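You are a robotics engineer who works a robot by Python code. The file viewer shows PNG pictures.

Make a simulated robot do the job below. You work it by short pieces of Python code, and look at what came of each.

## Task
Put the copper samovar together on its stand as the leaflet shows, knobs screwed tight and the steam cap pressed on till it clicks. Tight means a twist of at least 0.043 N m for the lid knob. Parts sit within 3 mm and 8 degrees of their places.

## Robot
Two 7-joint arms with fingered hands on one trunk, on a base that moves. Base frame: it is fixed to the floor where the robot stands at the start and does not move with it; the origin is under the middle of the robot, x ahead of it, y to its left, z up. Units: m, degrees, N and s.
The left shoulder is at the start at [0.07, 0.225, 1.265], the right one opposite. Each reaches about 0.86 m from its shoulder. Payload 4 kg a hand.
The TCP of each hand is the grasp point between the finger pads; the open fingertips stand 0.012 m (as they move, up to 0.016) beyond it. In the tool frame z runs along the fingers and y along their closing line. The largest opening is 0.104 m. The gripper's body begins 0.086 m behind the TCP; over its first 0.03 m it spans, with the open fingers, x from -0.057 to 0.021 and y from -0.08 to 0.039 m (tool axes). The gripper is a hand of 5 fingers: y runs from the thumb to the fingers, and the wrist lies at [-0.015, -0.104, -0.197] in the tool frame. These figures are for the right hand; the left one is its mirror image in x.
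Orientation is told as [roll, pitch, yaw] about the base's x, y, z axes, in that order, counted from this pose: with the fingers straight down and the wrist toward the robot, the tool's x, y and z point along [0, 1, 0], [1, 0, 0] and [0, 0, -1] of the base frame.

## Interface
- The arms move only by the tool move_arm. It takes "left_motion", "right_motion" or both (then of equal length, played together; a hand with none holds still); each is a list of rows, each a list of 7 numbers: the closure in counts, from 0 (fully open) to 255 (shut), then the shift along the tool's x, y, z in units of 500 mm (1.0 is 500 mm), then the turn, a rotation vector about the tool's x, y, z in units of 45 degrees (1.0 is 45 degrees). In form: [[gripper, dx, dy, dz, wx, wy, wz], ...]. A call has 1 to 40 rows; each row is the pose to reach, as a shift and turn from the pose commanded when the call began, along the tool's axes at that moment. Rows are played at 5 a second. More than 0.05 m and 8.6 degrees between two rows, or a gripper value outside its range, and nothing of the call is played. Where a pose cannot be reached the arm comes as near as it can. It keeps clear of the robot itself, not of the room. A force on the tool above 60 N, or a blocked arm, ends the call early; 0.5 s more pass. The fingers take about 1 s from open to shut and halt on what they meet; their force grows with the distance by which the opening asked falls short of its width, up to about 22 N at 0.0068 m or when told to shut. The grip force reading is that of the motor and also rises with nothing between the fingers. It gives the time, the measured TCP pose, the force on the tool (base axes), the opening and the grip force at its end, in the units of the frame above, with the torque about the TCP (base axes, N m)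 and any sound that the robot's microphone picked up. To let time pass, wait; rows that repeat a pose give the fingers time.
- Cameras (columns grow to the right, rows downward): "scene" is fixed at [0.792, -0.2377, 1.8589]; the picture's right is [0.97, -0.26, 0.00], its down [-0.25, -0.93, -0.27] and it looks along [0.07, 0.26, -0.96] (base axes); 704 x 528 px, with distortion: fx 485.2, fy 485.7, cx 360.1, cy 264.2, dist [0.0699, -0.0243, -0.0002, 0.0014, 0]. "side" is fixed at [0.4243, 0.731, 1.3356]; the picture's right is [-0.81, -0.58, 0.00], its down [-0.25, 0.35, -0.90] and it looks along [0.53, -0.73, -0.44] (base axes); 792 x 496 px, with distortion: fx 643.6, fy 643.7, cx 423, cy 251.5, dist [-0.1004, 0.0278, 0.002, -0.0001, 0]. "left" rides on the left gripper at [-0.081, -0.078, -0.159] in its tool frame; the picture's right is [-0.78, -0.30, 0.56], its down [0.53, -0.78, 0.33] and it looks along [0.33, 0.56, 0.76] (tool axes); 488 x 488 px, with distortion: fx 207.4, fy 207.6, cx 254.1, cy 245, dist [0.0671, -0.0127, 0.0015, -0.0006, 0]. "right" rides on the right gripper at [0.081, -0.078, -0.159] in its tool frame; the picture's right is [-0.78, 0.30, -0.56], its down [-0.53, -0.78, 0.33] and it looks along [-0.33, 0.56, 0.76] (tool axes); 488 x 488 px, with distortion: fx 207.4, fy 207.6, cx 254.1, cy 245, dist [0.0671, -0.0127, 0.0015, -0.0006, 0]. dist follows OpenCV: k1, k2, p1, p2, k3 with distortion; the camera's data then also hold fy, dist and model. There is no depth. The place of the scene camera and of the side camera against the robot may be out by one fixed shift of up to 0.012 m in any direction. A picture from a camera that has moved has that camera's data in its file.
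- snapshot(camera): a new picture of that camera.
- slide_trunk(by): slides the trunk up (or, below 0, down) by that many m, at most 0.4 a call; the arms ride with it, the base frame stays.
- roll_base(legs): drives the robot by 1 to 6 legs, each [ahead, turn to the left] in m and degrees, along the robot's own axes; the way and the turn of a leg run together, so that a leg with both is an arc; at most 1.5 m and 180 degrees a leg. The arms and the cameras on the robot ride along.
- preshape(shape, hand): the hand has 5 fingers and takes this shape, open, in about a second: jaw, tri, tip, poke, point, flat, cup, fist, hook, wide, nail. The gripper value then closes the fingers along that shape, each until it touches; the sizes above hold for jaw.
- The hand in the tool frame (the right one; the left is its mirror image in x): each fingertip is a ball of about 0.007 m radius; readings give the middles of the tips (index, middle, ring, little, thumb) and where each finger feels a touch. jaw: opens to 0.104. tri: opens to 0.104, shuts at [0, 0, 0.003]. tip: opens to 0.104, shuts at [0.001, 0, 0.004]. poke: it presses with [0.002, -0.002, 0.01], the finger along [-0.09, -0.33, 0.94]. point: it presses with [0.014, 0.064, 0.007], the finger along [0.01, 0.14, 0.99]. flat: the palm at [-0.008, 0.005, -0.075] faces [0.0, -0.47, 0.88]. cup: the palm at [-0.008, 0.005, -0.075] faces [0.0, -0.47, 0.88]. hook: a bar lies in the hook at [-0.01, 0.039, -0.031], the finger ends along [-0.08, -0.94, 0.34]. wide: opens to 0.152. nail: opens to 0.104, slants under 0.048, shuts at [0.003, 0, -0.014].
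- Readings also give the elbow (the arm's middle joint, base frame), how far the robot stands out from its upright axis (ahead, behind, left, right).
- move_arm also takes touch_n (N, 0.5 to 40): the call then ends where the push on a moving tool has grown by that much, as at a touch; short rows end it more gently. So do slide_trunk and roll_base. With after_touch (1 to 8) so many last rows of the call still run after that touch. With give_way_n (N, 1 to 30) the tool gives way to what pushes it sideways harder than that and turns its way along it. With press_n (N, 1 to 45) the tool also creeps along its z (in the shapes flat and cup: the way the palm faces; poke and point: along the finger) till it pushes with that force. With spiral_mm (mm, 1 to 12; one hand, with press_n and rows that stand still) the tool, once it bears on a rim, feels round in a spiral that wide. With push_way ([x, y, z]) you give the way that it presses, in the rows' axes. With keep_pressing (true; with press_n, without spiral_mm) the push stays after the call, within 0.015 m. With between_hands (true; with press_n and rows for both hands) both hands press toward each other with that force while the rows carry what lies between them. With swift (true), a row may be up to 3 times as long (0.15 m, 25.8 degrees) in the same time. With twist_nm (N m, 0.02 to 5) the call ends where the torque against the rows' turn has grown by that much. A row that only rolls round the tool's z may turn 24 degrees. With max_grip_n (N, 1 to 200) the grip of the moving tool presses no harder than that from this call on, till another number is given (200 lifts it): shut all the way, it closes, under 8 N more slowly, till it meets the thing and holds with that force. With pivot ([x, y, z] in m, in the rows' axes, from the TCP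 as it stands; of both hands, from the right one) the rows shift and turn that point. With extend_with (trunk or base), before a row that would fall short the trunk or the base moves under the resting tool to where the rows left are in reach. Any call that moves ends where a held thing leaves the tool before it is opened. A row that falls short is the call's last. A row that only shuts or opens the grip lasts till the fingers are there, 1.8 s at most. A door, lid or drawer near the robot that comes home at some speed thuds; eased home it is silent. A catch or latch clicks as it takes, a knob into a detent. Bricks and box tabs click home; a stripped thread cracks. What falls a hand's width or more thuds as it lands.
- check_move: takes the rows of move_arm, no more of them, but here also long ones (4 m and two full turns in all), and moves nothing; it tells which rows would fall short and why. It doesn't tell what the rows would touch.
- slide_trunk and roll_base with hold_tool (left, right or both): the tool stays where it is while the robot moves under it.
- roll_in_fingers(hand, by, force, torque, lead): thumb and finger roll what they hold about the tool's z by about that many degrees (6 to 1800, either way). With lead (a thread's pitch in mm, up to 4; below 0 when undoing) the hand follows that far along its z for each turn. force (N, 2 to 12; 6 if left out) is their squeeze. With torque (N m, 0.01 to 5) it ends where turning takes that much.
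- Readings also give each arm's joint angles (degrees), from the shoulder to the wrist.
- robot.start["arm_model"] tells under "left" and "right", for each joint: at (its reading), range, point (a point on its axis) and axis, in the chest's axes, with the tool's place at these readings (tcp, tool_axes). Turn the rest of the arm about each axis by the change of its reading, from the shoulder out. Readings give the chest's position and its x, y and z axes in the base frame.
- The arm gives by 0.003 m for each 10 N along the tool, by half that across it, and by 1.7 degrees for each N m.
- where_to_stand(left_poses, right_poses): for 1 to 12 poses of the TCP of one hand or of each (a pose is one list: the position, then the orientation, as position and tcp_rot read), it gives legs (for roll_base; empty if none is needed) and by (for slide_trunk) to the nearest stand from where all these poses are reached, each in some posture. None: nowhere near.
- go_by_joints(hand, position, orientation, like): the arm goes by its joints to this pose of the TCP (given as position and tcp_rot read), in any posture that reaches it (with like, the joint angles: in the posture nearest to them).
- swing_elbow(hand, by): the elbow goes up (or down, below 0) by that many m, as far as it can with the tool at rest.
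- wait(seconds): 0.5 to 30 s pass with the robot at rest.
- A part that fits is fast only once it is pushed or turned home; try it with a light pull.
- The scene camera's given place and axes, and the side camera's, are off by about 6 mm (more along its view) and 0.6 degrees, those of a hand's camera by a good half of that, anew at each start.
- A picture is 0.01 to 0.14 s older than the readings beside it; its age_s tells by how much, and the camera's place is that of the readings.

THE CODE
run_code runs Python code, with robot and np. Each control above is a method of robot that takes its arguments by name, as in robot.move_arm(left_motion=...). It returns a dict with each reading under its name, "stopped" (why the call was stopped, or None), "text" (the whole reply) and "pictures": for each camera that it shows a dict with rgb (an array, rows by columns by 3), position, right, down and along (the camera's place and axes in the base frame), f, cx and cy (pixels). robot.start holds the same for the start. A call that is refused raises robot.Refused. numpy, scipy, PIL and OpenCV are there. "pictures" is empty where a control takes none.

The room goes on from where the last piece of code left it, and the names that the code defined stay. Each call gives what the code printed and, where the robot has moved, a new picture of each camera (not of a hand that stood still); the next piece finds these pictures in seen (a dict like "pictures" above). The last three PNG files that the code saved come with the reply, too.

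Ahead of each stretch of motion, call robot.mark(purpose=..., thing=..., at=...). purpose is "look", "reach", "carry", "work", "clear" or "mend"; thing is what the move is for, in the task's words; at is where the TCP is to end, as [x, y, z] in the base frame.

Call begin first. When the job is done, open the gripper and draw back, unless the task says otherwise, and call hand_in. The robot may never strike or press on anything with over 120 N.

Request:
begin()

```text
The code runs in /workdir/runs/start0.
t: 0.0
left_position: [0.4959, 0.3255, 1.0525]
left_tcp_rot: [0.0, 0.0, 0.0]
left_force: [0.1, 0.3, 0.1]
left_torque: [0.01, 0.01, 0.01]
left_opening: 0.1038
left_gripper_force: 0.1
left_shape: jaw
left_fingertips: [[-0.0057, 0.0585, 0.0032], [0.0112, 0.0596, 0.0044], [0.0285, 0.0598, -0.0004], [0.0423, 0.0564, -0.0197], [0.0, -0.059, 0.0019]]
left_joint angles: [23.0, 49.9, -6.4, 123.1, 45.4, -94.0, 28.6]
left_elbow: [0.1712, 0.4753, 1.0768]
right_position: [0.4716, -0.1252, 1.0296]
right_tcp_rot: [0.0, 0.1, 0.0]
right_force: [0.4, -0.3, 0.2]
right_torque: [0.0, -0.02, 0.01]
right_opening: 0.1037
right_gripper_force: 0.0
right_shape: jaw
right_fingertips: [[0.0057, 0.0574, 0.0034], [-0.0114, 0.0589, 0.0041], [-0.0275, 0.0588, -0.0002], [-0.0439, 0.057, -0.0188], [0.0006, -0.0589, 0.002]]
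right_joint angles: [21.4, -4.7, -15.2, 129.1, -9.3, -114.8, 9.7]
right_elbow: [0.2072, -0.1937, 0.9649]
trunk travel left (down, up): [-0.76, 0.18]
robot x, y, heading: [-0.0016, 0.0015, 0.3]
stands out: [0.571, 0.27, 0.557, 0.308]
chest position: [0.0004, -0.0007, 1.2648]
chest axes: [[1.0, 0.0, -0.0002], [0.0, 1.0, -0.0001], [0.0002, 0.0001, 1.0]]
at 0 s; pictures: scene, right, left, side
```

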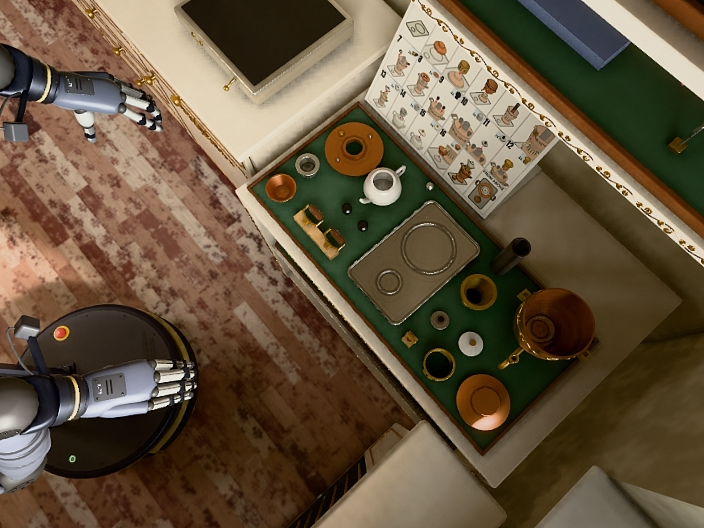

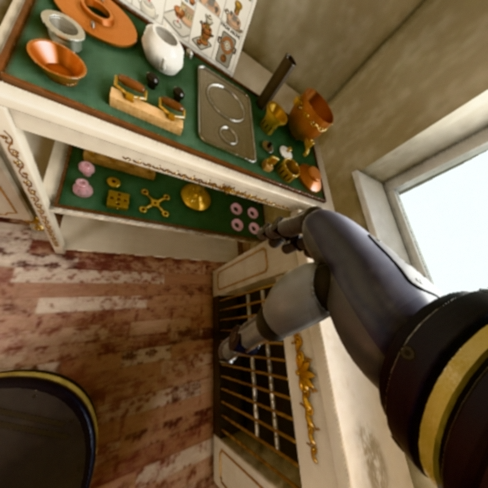

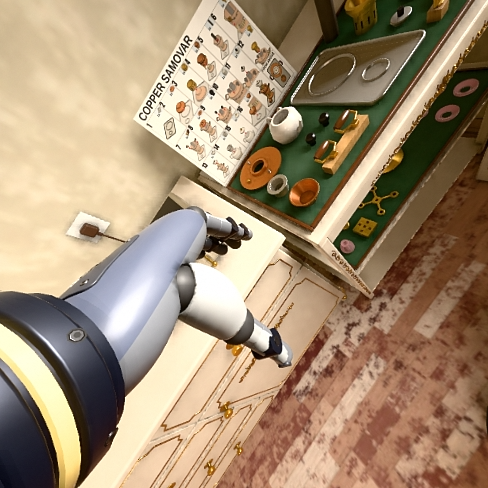

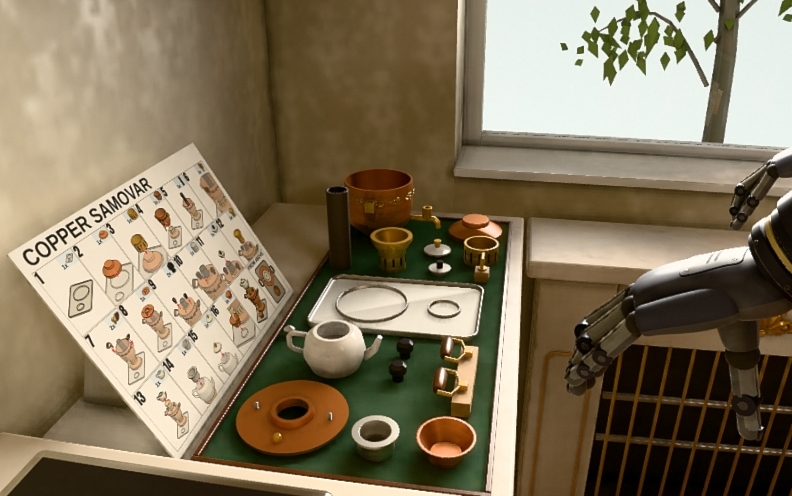

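```python
import numpy as np, cv2, json
from PIL import Image
print(robot.start.keys())
for k,v in robot.start['pictures'].items():
    print(k,{kk:(vv if kk!='rgb' else vv.shape) for kk,vv in v.items()})
print(json.dumps(robot.start['arm_model'],default=str))
def crop(pic,box,s,name):
    a=pic['rgb'] if isinstance(pic,dict) else pic
    x0,y0,x1,y1=box
    im=cv2.resize(np.ascontiguousarray(a[y0:y1,x0:x1]).astype(np.uint8),None,fx=s,fy=s,interpolation=cv2.INTER_CUBIC)
    Image.fromarray(im).save(name)
P0=robot.start['pictures']
crop(P0['side'],(0,130,310,470),4,'a.png')
crop(P0['scene'],(350,0,570,230),6,'b.png')
crop(P0['scene'],(230,90,620,470),3.5,'c.png')
```

```text
dict_keys(['stopped', 'text', 't', 'left_position', 'left_tcp_rot', 'left_force', 'left_torque', 'left_opening', 'left_gripper_force', 'left_shape', 'left_fingertips', 'left_joint angles', 'left_elbow', 'right_position', 'right_tcp_rot', 'right_force', 'right_torque', 'right_opening', 'right_gripper_force', 'right_shape', 'right_fingertips', 'right_joint angles', 'right_elbow', 'trunk travel left (down, up)', 'robot x, y, heading', 'stands out', 'chest position', 'chest axes', 'pictures', 'arm_model'])
scene {'position': array([ 0.792 , -0.2377,  1.8589]), 'right': array([ 0.9658, -0.2593,  0.    ]), 'down': array([-0.25  , -0.9311, -0.2655]), 'along': array([ 0.0688,  0.2564, -0.9641]), 'f': 485.2, 'cx': 360.1, 'cy': 264.2, 'fy': 485.7, 'dist': array([ 0.0699, -0.0243, -0.0002,  0.0014,  0.    ]), 'model': 'radial', 'age_s': 0.09, 'rgb': (528, 704, 3)}
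right {'position': array([ 0.3958, -0.0435,  1.189 ]), 'right': array([ 0.2944, -0.777 ,  0.5564]), 'down': array([-0.7773, -0.5334, -0.3336]), 'along': array([ 0.556 , -0.3343, -0.761 ]), 'f': 207.4, 'cx': 254.1, 'cy': 245.0, 'fy': 207.6, 'dist': array([ 0.0671, -0.0127,  0.0015, -0.0006,  0.    ]), 'model': 'radial', 'age_s': 0.039, 'rgb': (488, 488, 3)}
left {'position': array([0.4161, 0.2425, 1.21  ]), 'right': array([-0.2955, -0.777 , -0.5558]), 'down': array([-0.7766,  0.5343, -0.3339]), 'along': array([ 0.5564,  0.3329, -0.7613]), 'f': 207.4, 'cx': 254.1, 'cy': 245.0, 'fy': 207.6, 'dist': array([ 0.0671, -0.0127,  0.0015, -0.0006,  0.    ]), 'model': 'radial', 'age_s': 0.037, 'rgb': (488, 488, 3)}
side {'position': array([0.4243, 0.731 , 1.3356]), 'right': array([-0.8113, -0.5846,  0.    ]), 'down': array([-0.2544,  0.3531, -0.9004]), 'along': array([ 0.5263, -0.7305, -0.4352]), 'f': 643.6, 'cx': 423.0, 'cy': 251.5, 'fy': 643.7, 'dist': array([-1.004e-01,  2.780e-02,  2.000e-03, -1.000e-04,  0.000e+00]), 'model': 'radial', 'age_s': 0.11, 'rgb': (496, 792, 3)}
{"left": {"at": [23.04, 49.9, -6.43, 123.05, 45.43, -94.03, 28.61], "range": [[-66.0, 170.0], [-23.0, 147.0], [-147.0, 147.0], [2.0, 144.0], [-164.0, 164.0], [-115.0, 115.0], [-172.0, 172.0]], "point": [[0.0698, 0.1548, 0.0001], [0.0698, 0.2248, 0.0001], [0.0948, 0.3006, -0.0586], [0.172, 0.4758, -0.1892], [0.2517, 0.4405, -0.138], [0.3902, 0.3398, -0.015], [0.4233, 0.3398, -0.059]], "axis": [[0.0, -1.0, -0.0001], [0.9202, -0.0001, 0.3915], [-0.2521, -0.765, 0.5926], [0.1944, -0.6399, -0.7434], [-0.657, 0.4778, -0.5831], [-0.3824, -0.8778, -0.2884], [-0.6019, -0.0001, 0.7986]], "slides": [false, false, false, false, false, false, false], "tcp": [0.4947, 0.3248, -0.2123], "tool_axes": [[0.0, 1.0, 0.0002], [1.0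, 0.0, 0.0001], [0.0001, 0.0002, -1.0]]}, "right": {"at": [21.42, -4.66, -15.23, 129.06, -9.27, -114.84, 9.66], "range": [[-66.0, 170.0], [-23.0, 147.0], [-147.0, 147.0], [2.0, 144.0], [-164.0, 164.0], [-115.0, 115.0], [-172.0, 172.0]], "point": [[0.0698, -0.1552, 0.0001], [0.0698, -0.2252, 0.0], [0.1059, -0.2171, -0.0918], [0.2078, -0.1931, -0.2987], [0.2705, -0.1734, -0.2217], [0.3678, -0.1414, -0.0375], [0.4009, -0.1414, -0.0814]], "axis": [[0.0, -1.0, -0.0001], [-0.9309, 0.0001, -0.3654], [0.3642, 0.0814, -0.9278], [0.2732, -0.9617, 0.0229], [0.4618, 0.1521, 0.8738], [0.1337, -0.9859, 0.1009], [0.6017, -0.0001, -0.7987]], "slides": [false, false, false, false, false, false, false], "tcp": [0.4723, -0.1264, -0.2348], "tool_axes": [[0.0002, 1.0, 0.0001], [1.0, -0.0002, -0.0001], [-0.0001, 0.0001, -1.0]]}}
at 0 s; pictures: a.png, b.png, c.png
```

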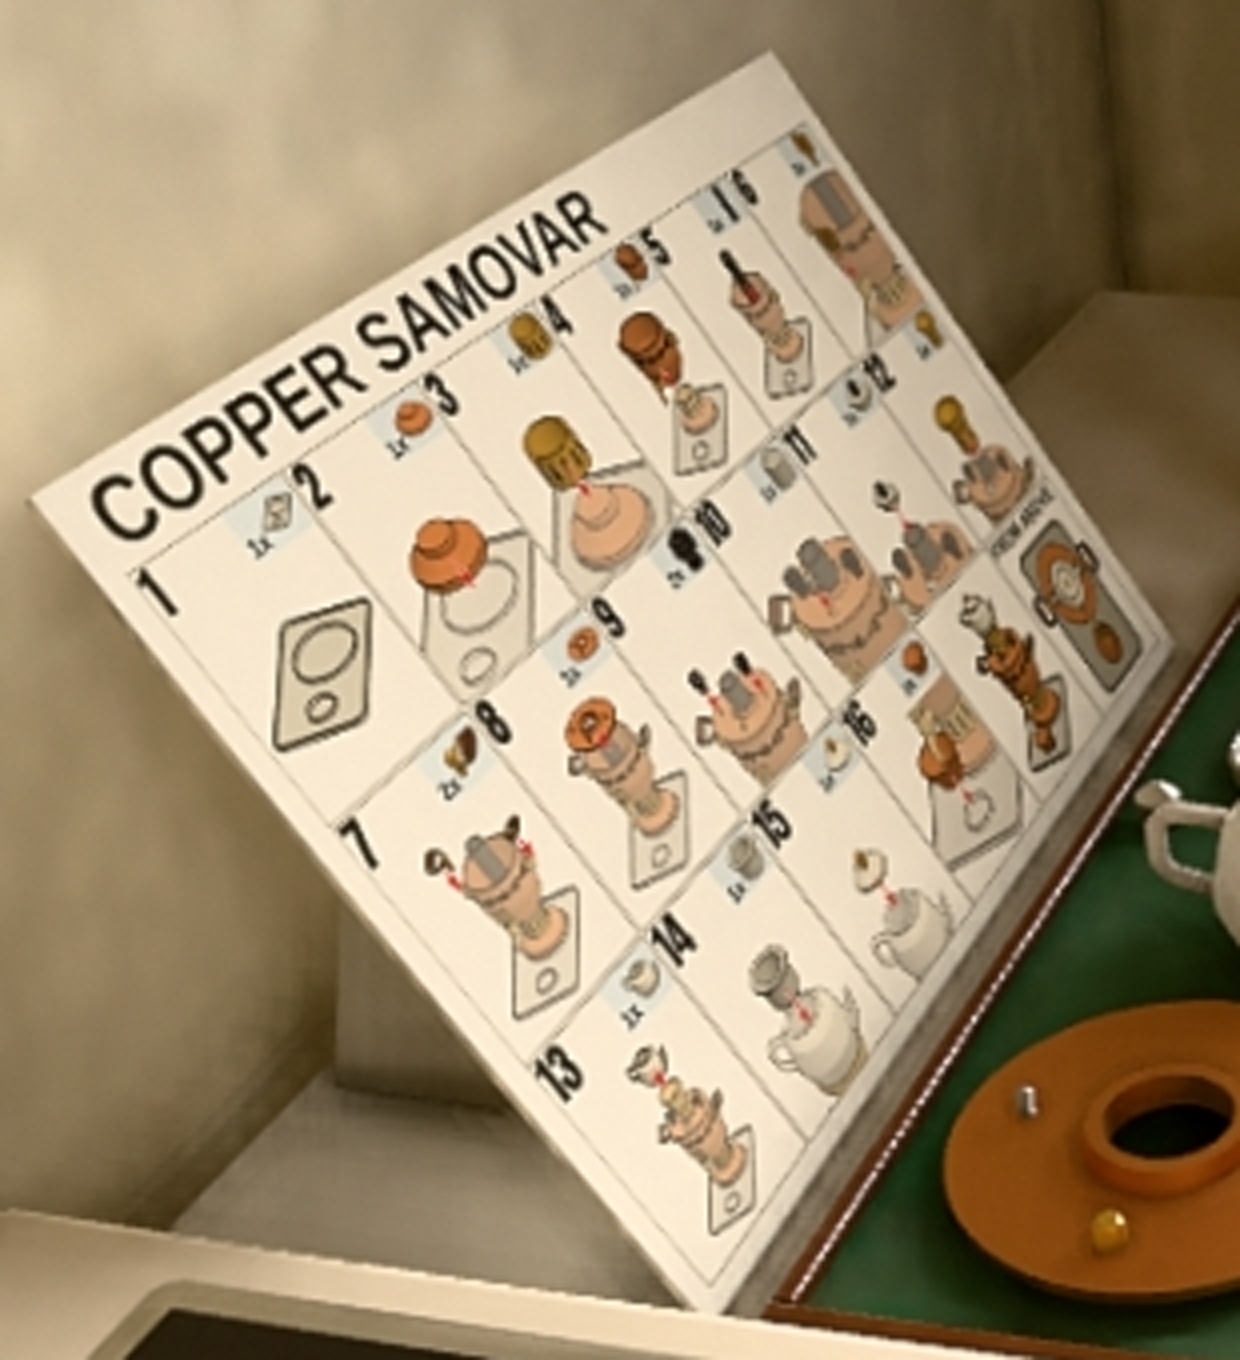

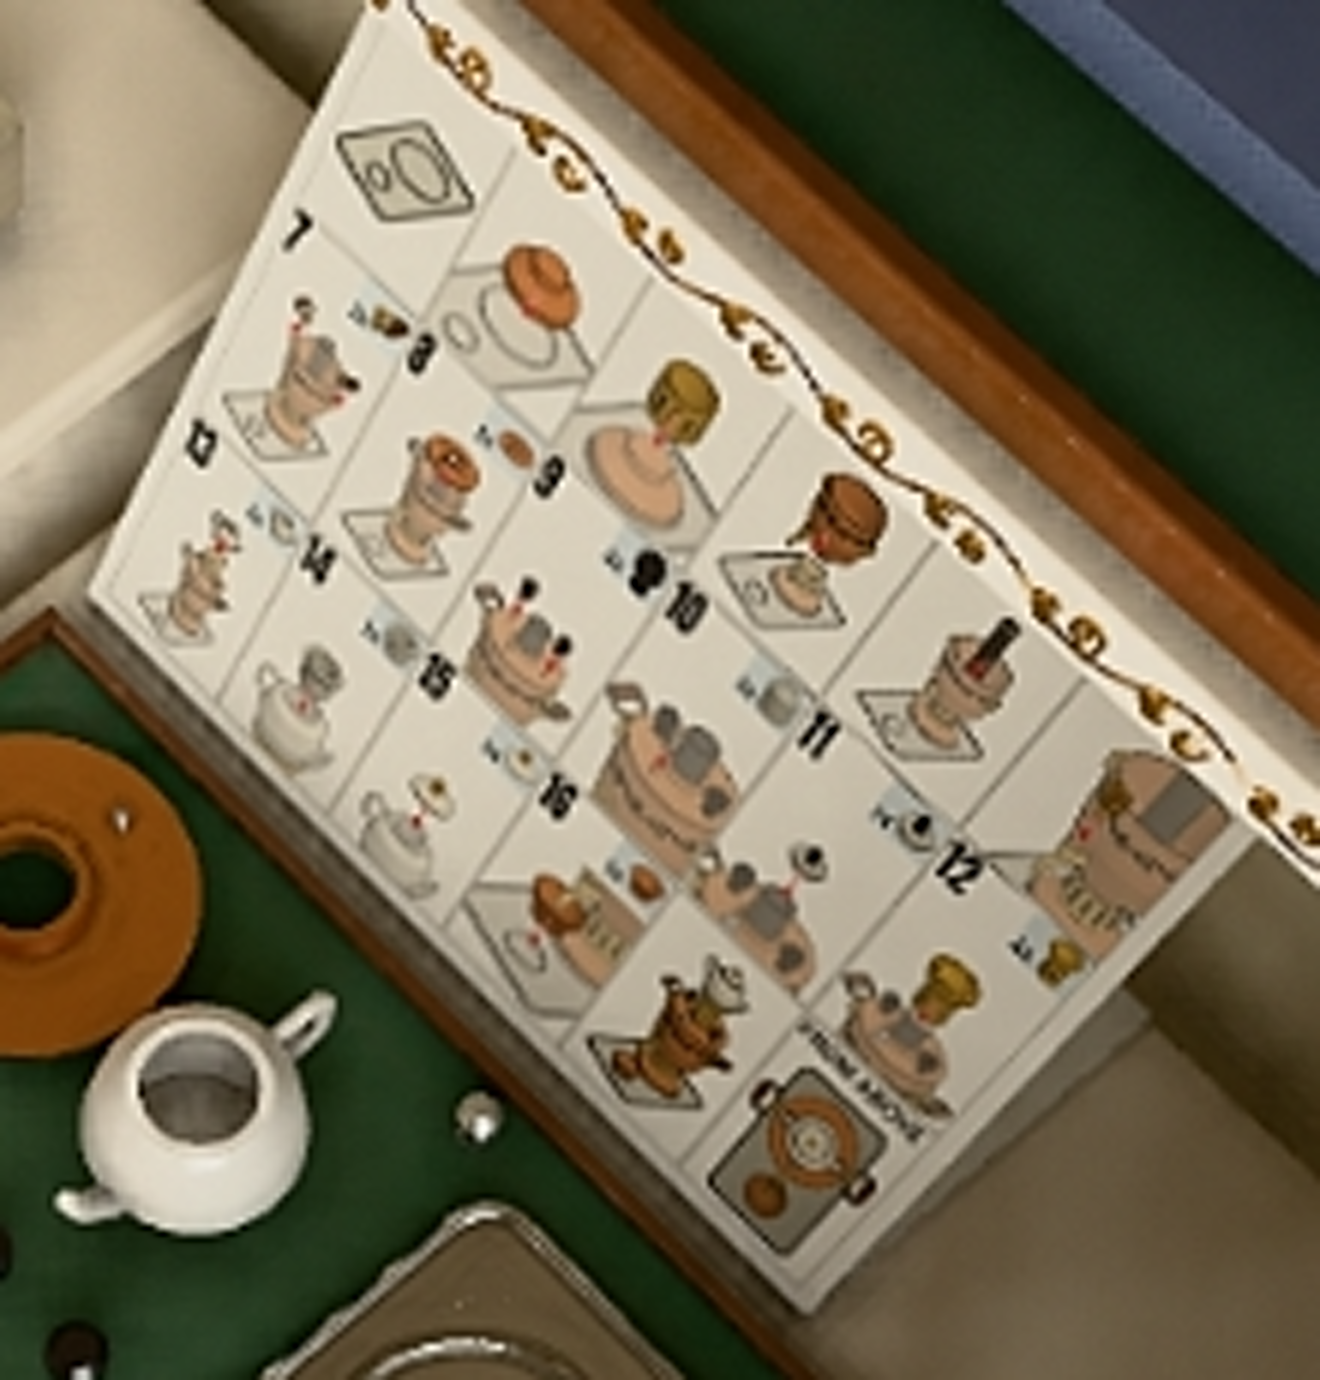

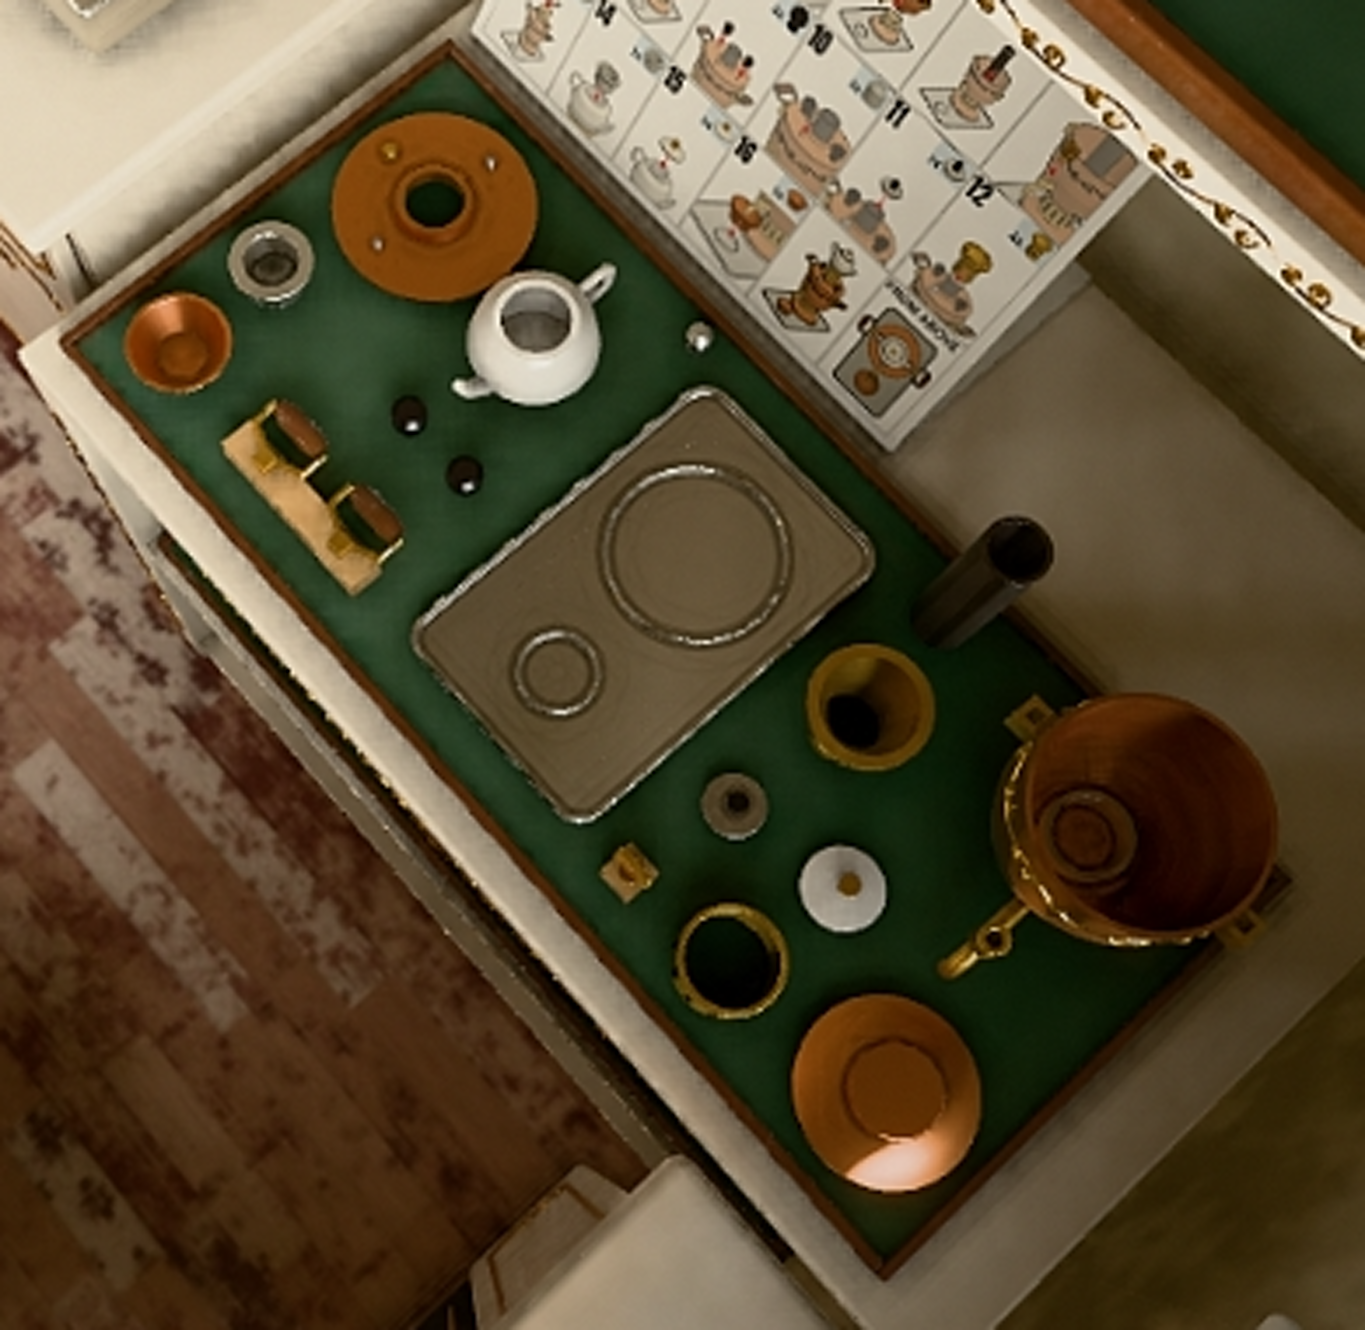

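```python
import time
def snap(cam,n=1):
    acc=None
    for i in range(n):
        r=robot.snapshot(camera=cam)
        p=r['pictures'][cam]
        acc=p['rgb'].astype(float) if acc is None else acc+p['rgb']
    p=dict(p); p['rgb']=np.clip(acc/n,0,255).astype(np.uint8)
    return p
t0=time.time()
S={c:snap(c,6) for c in ['scene','side','left','right']}
print(time.time()-t0)
r=robot.snapshot(camera='side'); print(r['text'])
crop(S['side'],(270,150,530,340),5,'a.png')
crop(S['side'],(220,300,520,490),5,'b.png')
src=np.float32([[8,254],[193,143],[294,293],[178,459]])
dst=np.float32([[0,0],[1600,0],[1600,1100],[0,1100]])
H=cv2.getPerspectiveTransform(src,dst)
Image.fromarray(cv2.warpPerspective(S['side']['rgb'],H,(1600,1100),flags=cv2.INTER_CUBIC)).save('c.png')
```

```text
13.598377227783203
taken
at 0 s; pictures: a.png, b.png, c.png
```

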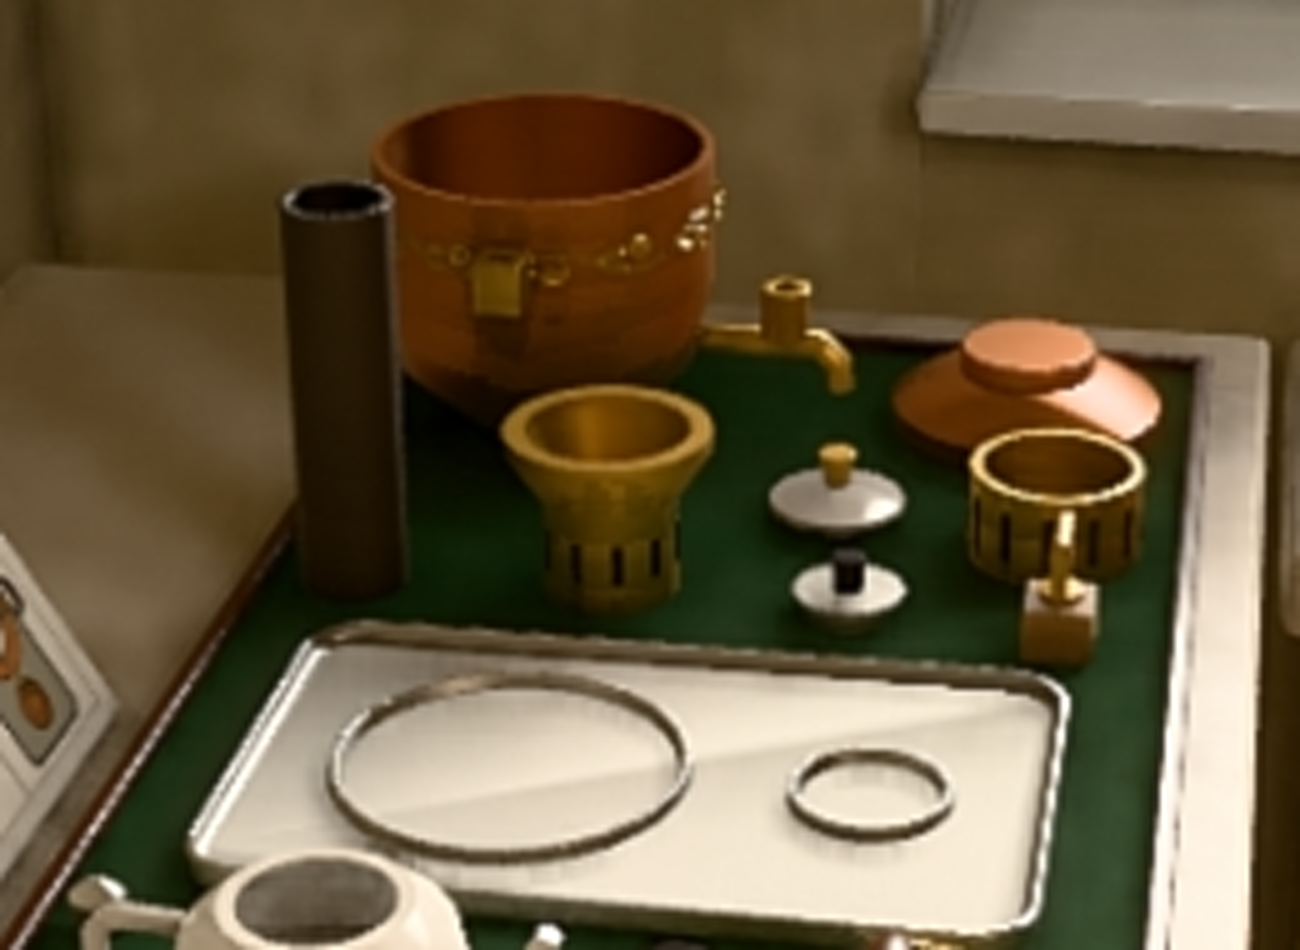

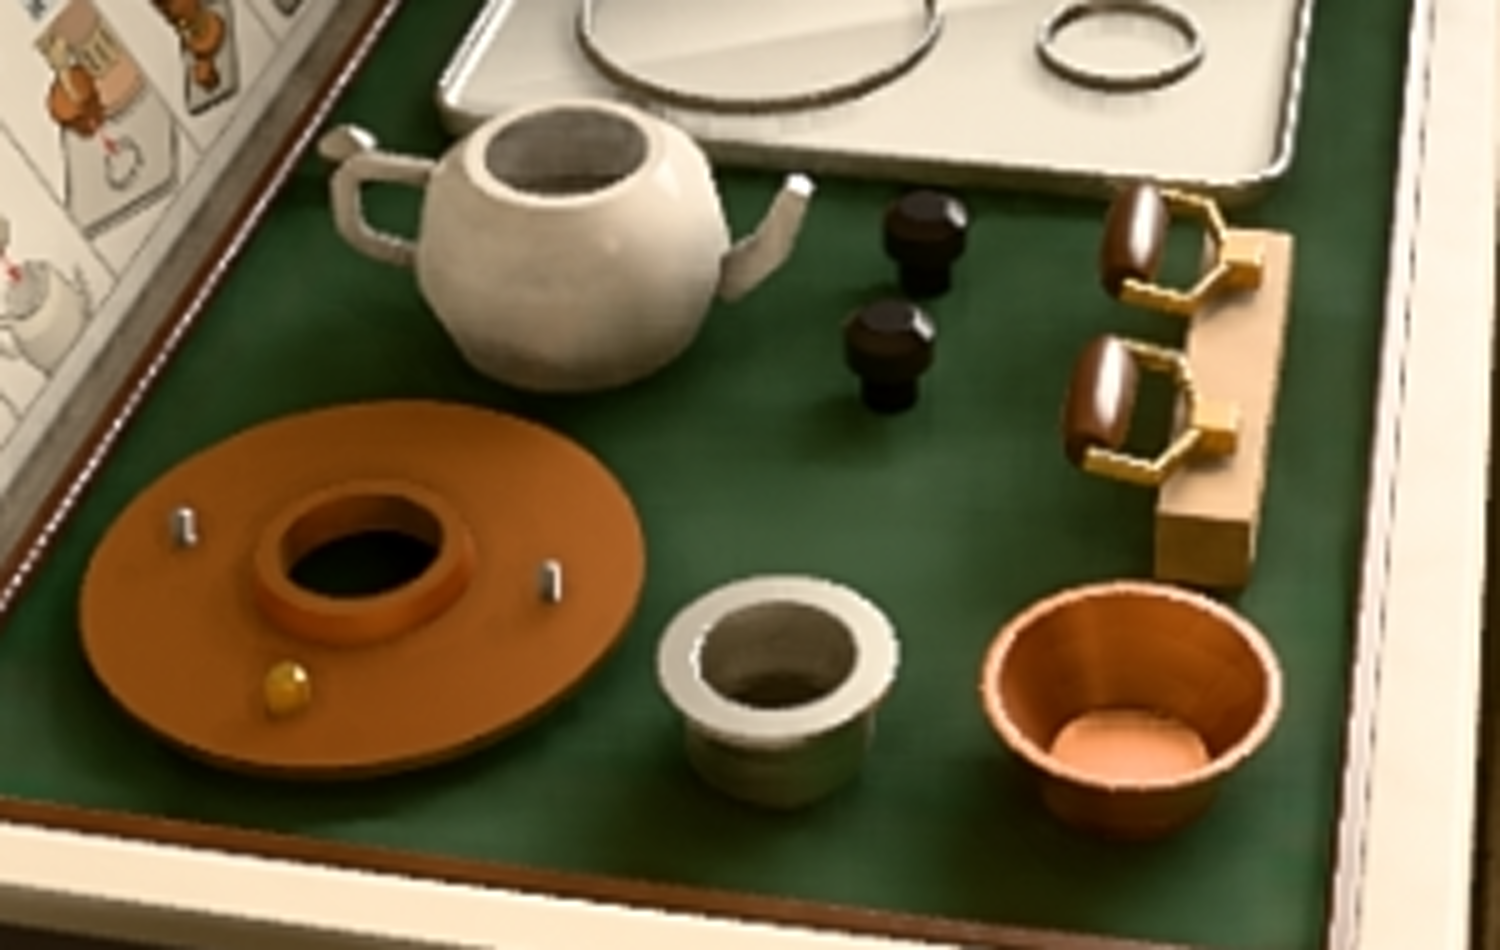

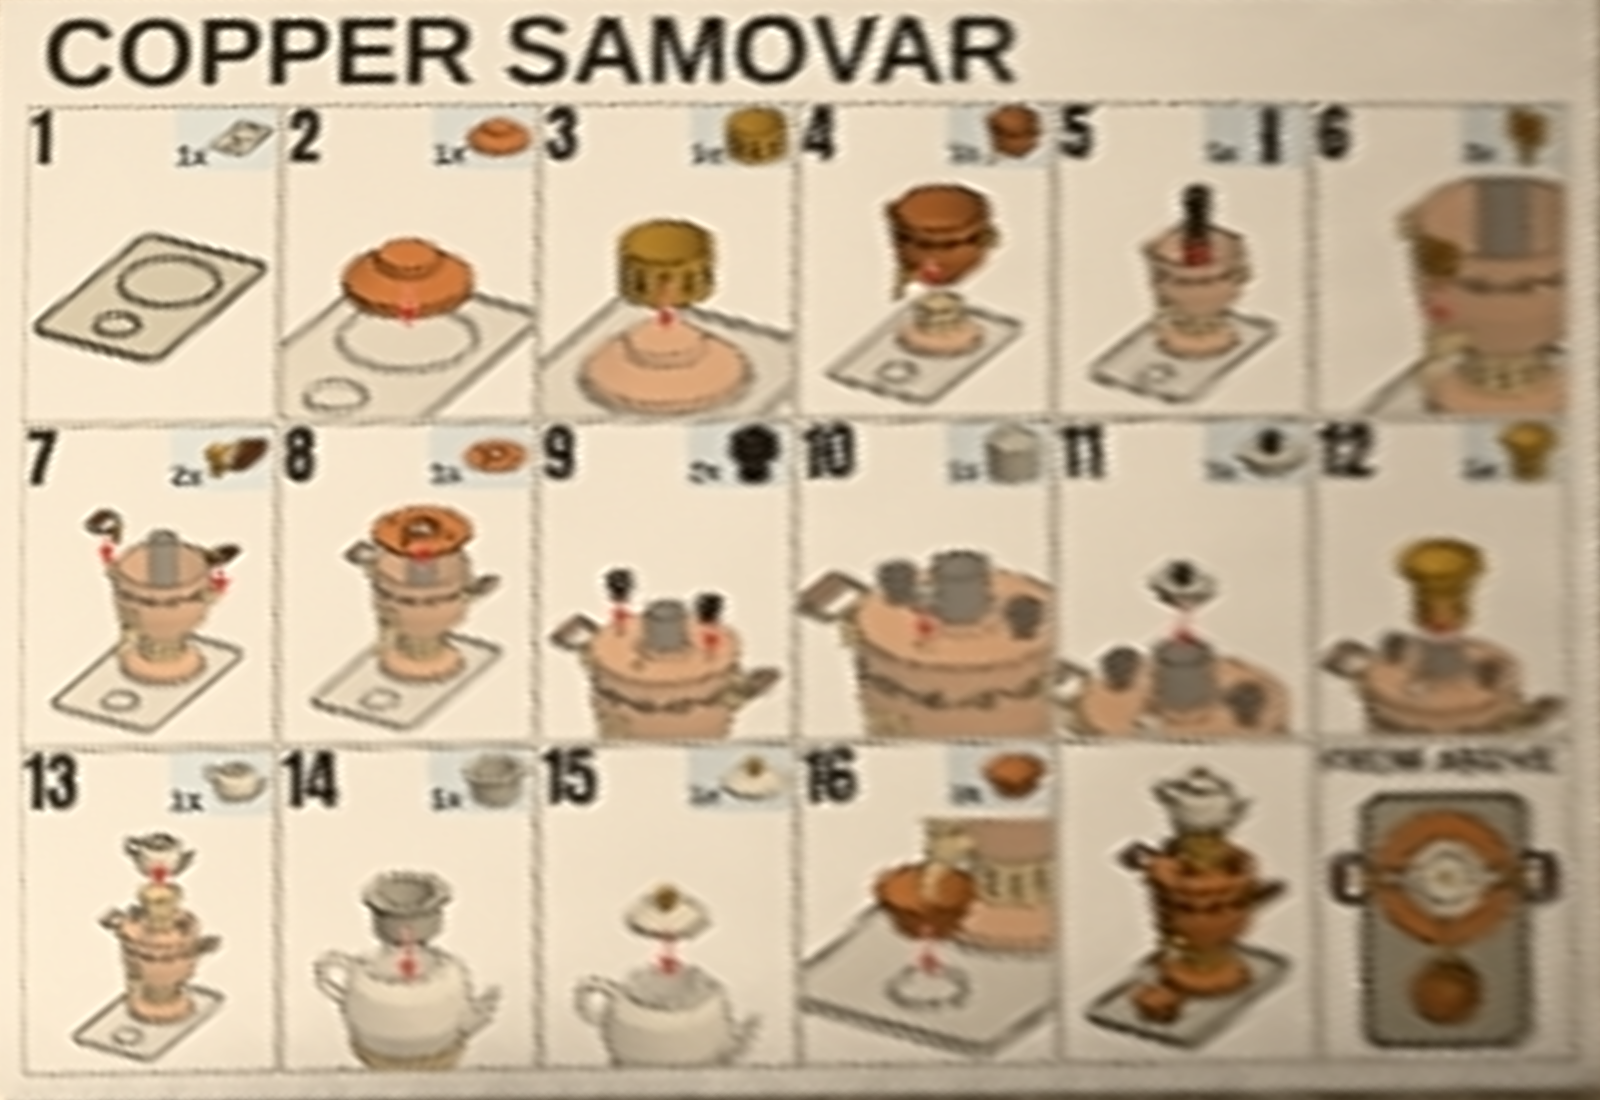

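```python
def K_of(p): return np.array([[p['f'],0,p['cx']],[0,p['fy'],p['cy']],[0,0,1.]])
def R_of(p): return np.array([p['right'],p['down'],p['along']],float)
def ray(p,uv):
    uv=np.array(uv,float).reshape(-1,1,2)
    n=cv2.undistortPointsIter(uv,K_of(p),np.array(p['dist'],float),None,None,(cv2.TERM_CRITERIA_COUNT|cv2.TERM_CRITERIA_EPS,50,1e-10)).reshape(-1,2)
    d=np.c_[n,np.ones(len(n))]@R_of(p)
    d/=np.linalg.norm(d,axis=1)[:,None]
    return d if len(d)>1 else d[0]
def proj(p,X):
    X=np.array(X,float); sh=X.shape; X=X.reshape(-1,3)
    c=(X-p['position'])@R_of(p).T
    x=c[:,0]/c[:,2]; y=c[:,1]/c[:,2]; r2=x*x+y*y
    k1,k2,p1,p2,k3=p['dist']
    s=1+k1*r2+k2*r2**2+k3*r2**3
    xd=x*s+2*p1*x*y+p2*(r2+2*x*x); yd=y*s+p1*(r2+2*y*y)+2*p2*x*y
    return np.c_[p['f']*xd+p['cx'],p['fy']*yd+p['cy']].reshape(sh[:-1]+(2,))
def tri(obs):
    A=np.zeros((3,3));b=np.zeros(3);L=[]
    for p,uv in obs:
        d=ray(p,uv);M=np.eye(3)-np.outer(d,d);A+=M;b+=M@p['position'];L.append((M,p['position']))
    X=np.linalg.solve(A,b)
    return X,[round(float(np.linalg.norm(M@(X-o))),4) for M,o in L]
def onz(p,uv,z):
    d=ray(p,uv)
    if d.ndim==1: return p['position']+d*(z-p['position'][2])/d[2]
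    return p['position']+d*((z-p['position'][2])/d[:,2])[:,None]
np.set_printoptions(precision=4,suppress=True,linewidth=150)
BL,e=tri([(S['side'],(178,459)),(S['scene'],(364.5,98.7))]);print(BL,e)
BR,e=tri([(S['side'],(294,293)),(S['scene'],(484.3,218.5))]);print(BR,e)
TL,e=tri([(S['side'],(8,254)),(S['left'],(134,120))]);print(TL,e)
def warp_plane(p,O,ex,ey,W,Hh):
    u,v=np.meshgrid(np.linspace(0,1,W),np.linspace(0,1,Hh))
    X=O+u[...,None]*ex+v[...,None]*ey
    m=proj(p,X).astype(np.float32)
    return cv2.remap(p['rgb'],m[...,0],m[...,1],cv2.INTER_CUBIC)
Image.fromarray(warp_plane(S['scene'],TL,BR-BL,BL-TL,1600,1100)).save('a.png')
Image.fromarray(warp_plane(S['left'],TL,BR-BL,BL-TL,1600,1100)).save('b.png')
crop(S['right'],(0,0,340,260),4,'c.png')
```

```text
[0.9851 0.4487 0.7991] [0.0039, 0.0039]
[1.1745 0.0768 0.7885] [0.0029, 0.0029]
[1.1129 0.5139 1.0556] [0.0017, 0.0017]
at 0 s; pictures: a.png, b.png, c.png
```

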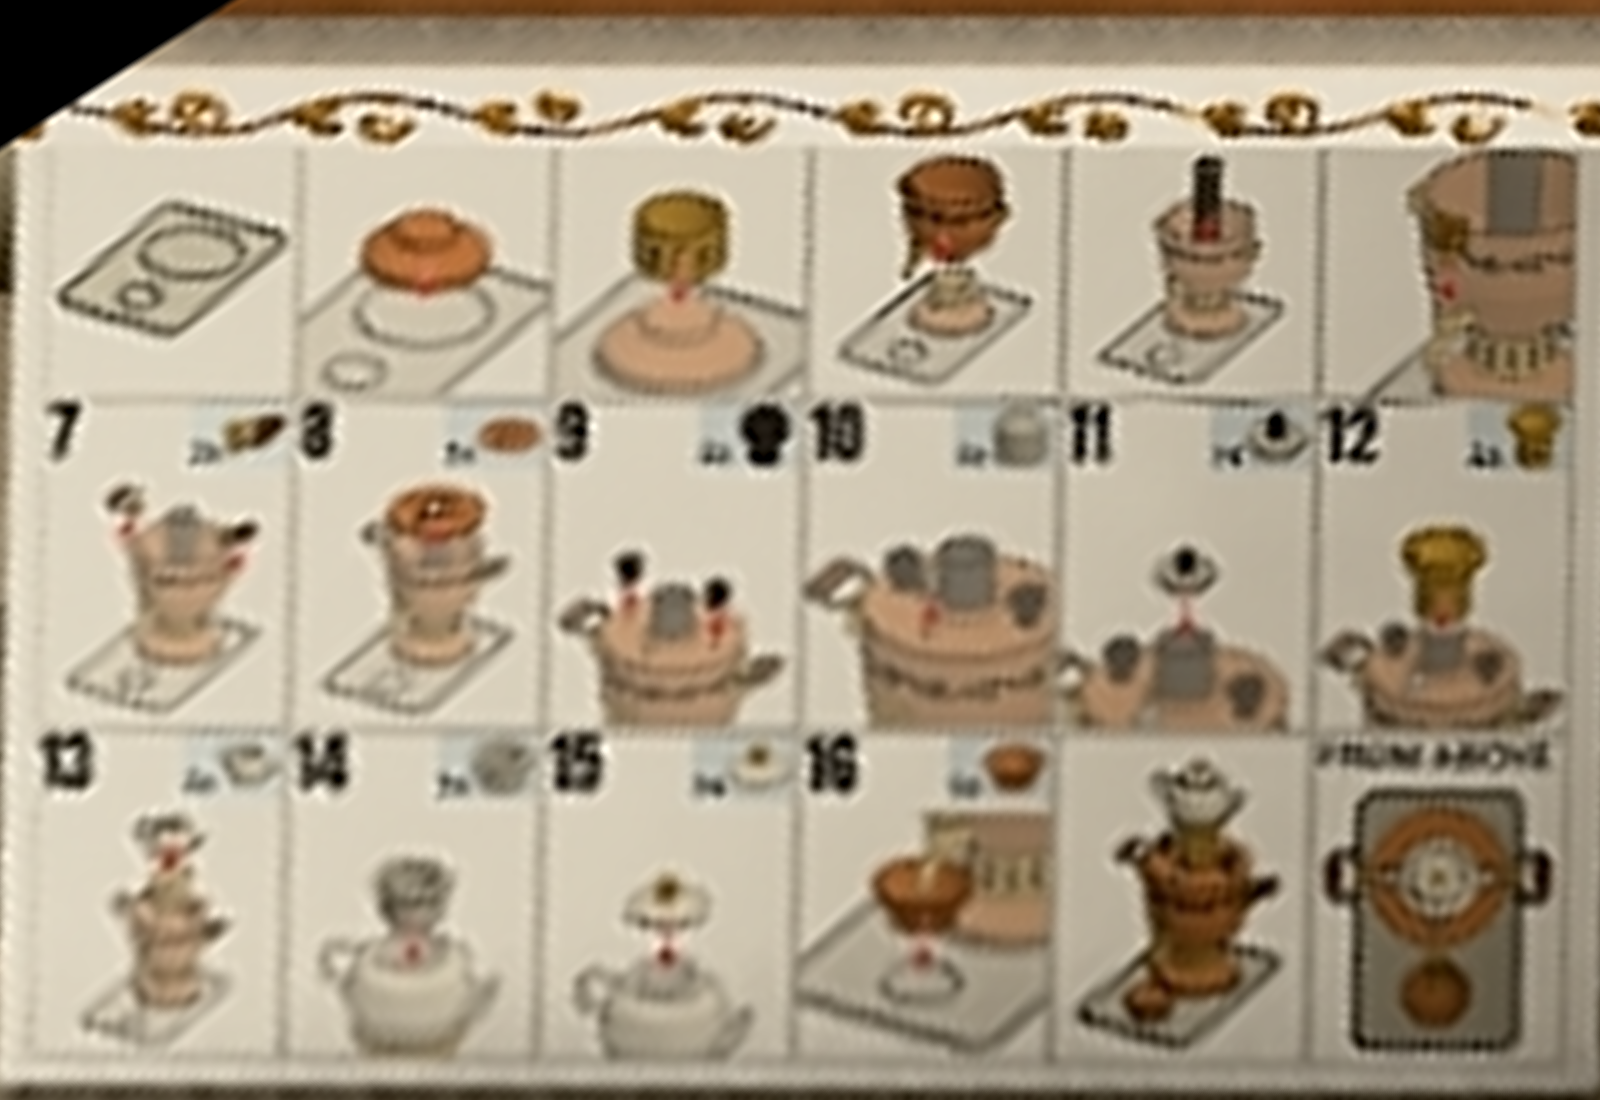

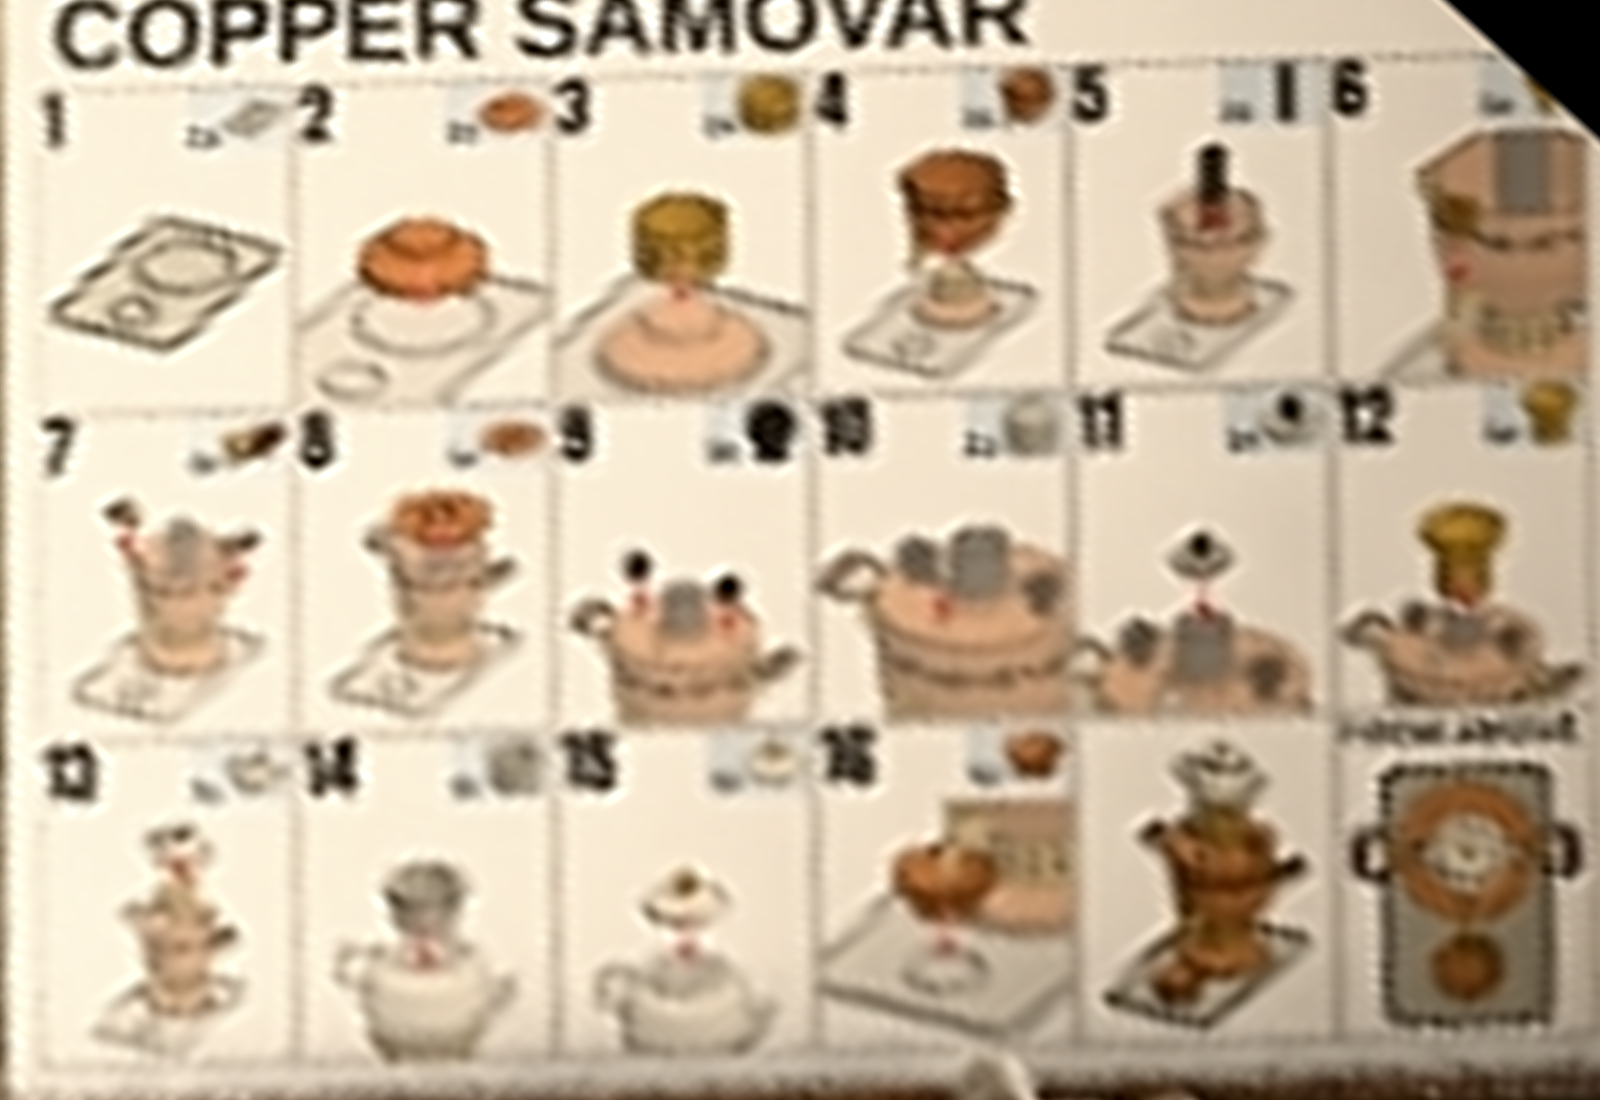

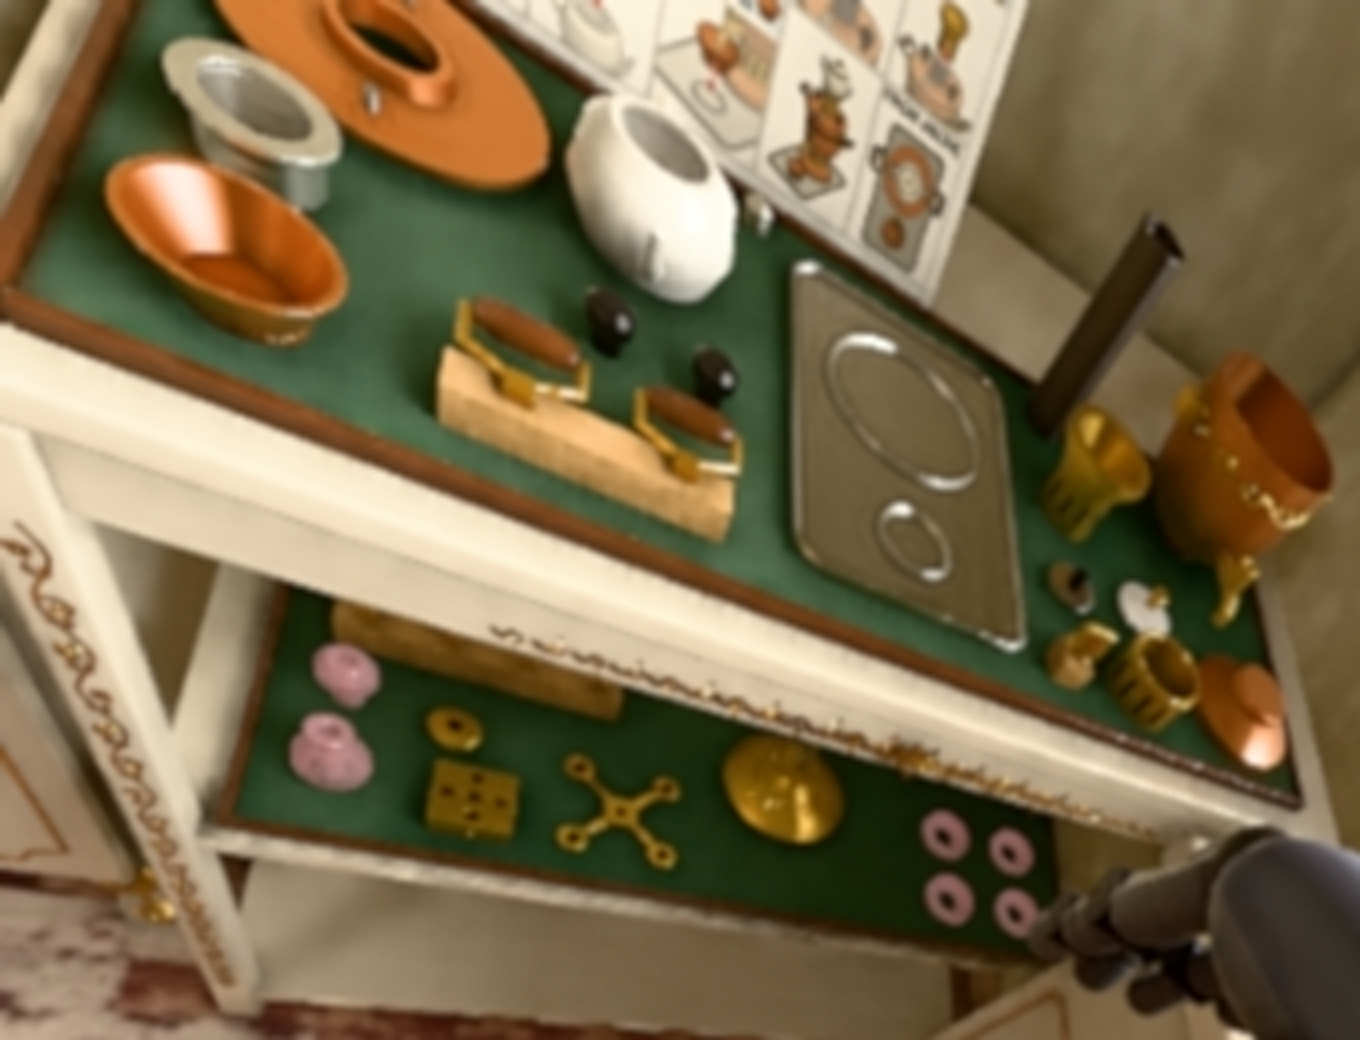

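```python
def gcrop(pic,box,s,name,step=10,gamma=1.0,pts=None,curves=None):
    a=pic['rgb'] if isinstance(pic,dict) else pic
    x0,y0,x1,y1=box
    x0=max(x0,0);y0=max(y0,0);x1=min(x1,a.shape[1]);y1=min(y1,a.shape[0])
    sub=np.ascontiguousarray(a[y0:y1,x0:x1]).astype(np.float32)
    im=cv2.resize(sub,None,fx=s,fy=s,interpolation=cv2.INTER_CUBIC)
    im=(255*(np.clip(im,0,255)/255)**gamma).astype(np.uint8)
    f=lambda u,v:((u-x0+0.5)*s-0.5,(v-y0+0.5)*s-0.5)
    if step:
        for u in range((x0//step+1)*step,x1,step):
            X=int(round(f(u,0)[0])); cv2.line(im,(X,0),(X,8),(255,255,0),1); cv2.putText(im,str(u),(X-12,20),0,0.38,(255,255,0),1)
            for v in range((y0//step+1)*step,y1,step):
                Y=int(round(f(0,v)[1])); cv2.circle(im,(X,Y),1,(0,255,255),-1)
        for v in range((y0//step+1)*step,y1,step):
            Y=int(round(f(0,v)[1])); cv2.line(im,(0,Y),(8,Y),(255,255,0),1); cv2.putText(im,str(v),(10,Y+4),0,0.38,(255,255,0),1)
    if pts is not None:
        for q in np.array(pts).reshape(-1,2):
            X,Y=f(*q); cv2.drawMarker(im,(int(round(X)),int(round(Y))),(255,0,255),cv2.MARKER_CROSS,11,1)
    if curves is not None:
        for c in curves:
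            c=np.array(c); P=np.stack(f(c[:,0],c[:,1]),1)
            for q in P:
                if np.all(np.abs(q)<1e4): cv2.circle(im,(int(round(q[0])),int(round(q[1]))),1,(0,255,0),-1)
    if name: Image.fromarray(im).save(name)
    return im
gcrop(S['scene'],(240,95,440,275),7,'a.png',gamma=0.8)
gcrop(S['scene'],(340,190,540,350),7,'b.png',gamma=0.7)
gcrop(S['scene'],(390,270,610,465),6,'c.png',gamma=0.6);
```

```text
at 0 s; pictures: a.png, b.png, c.png
```

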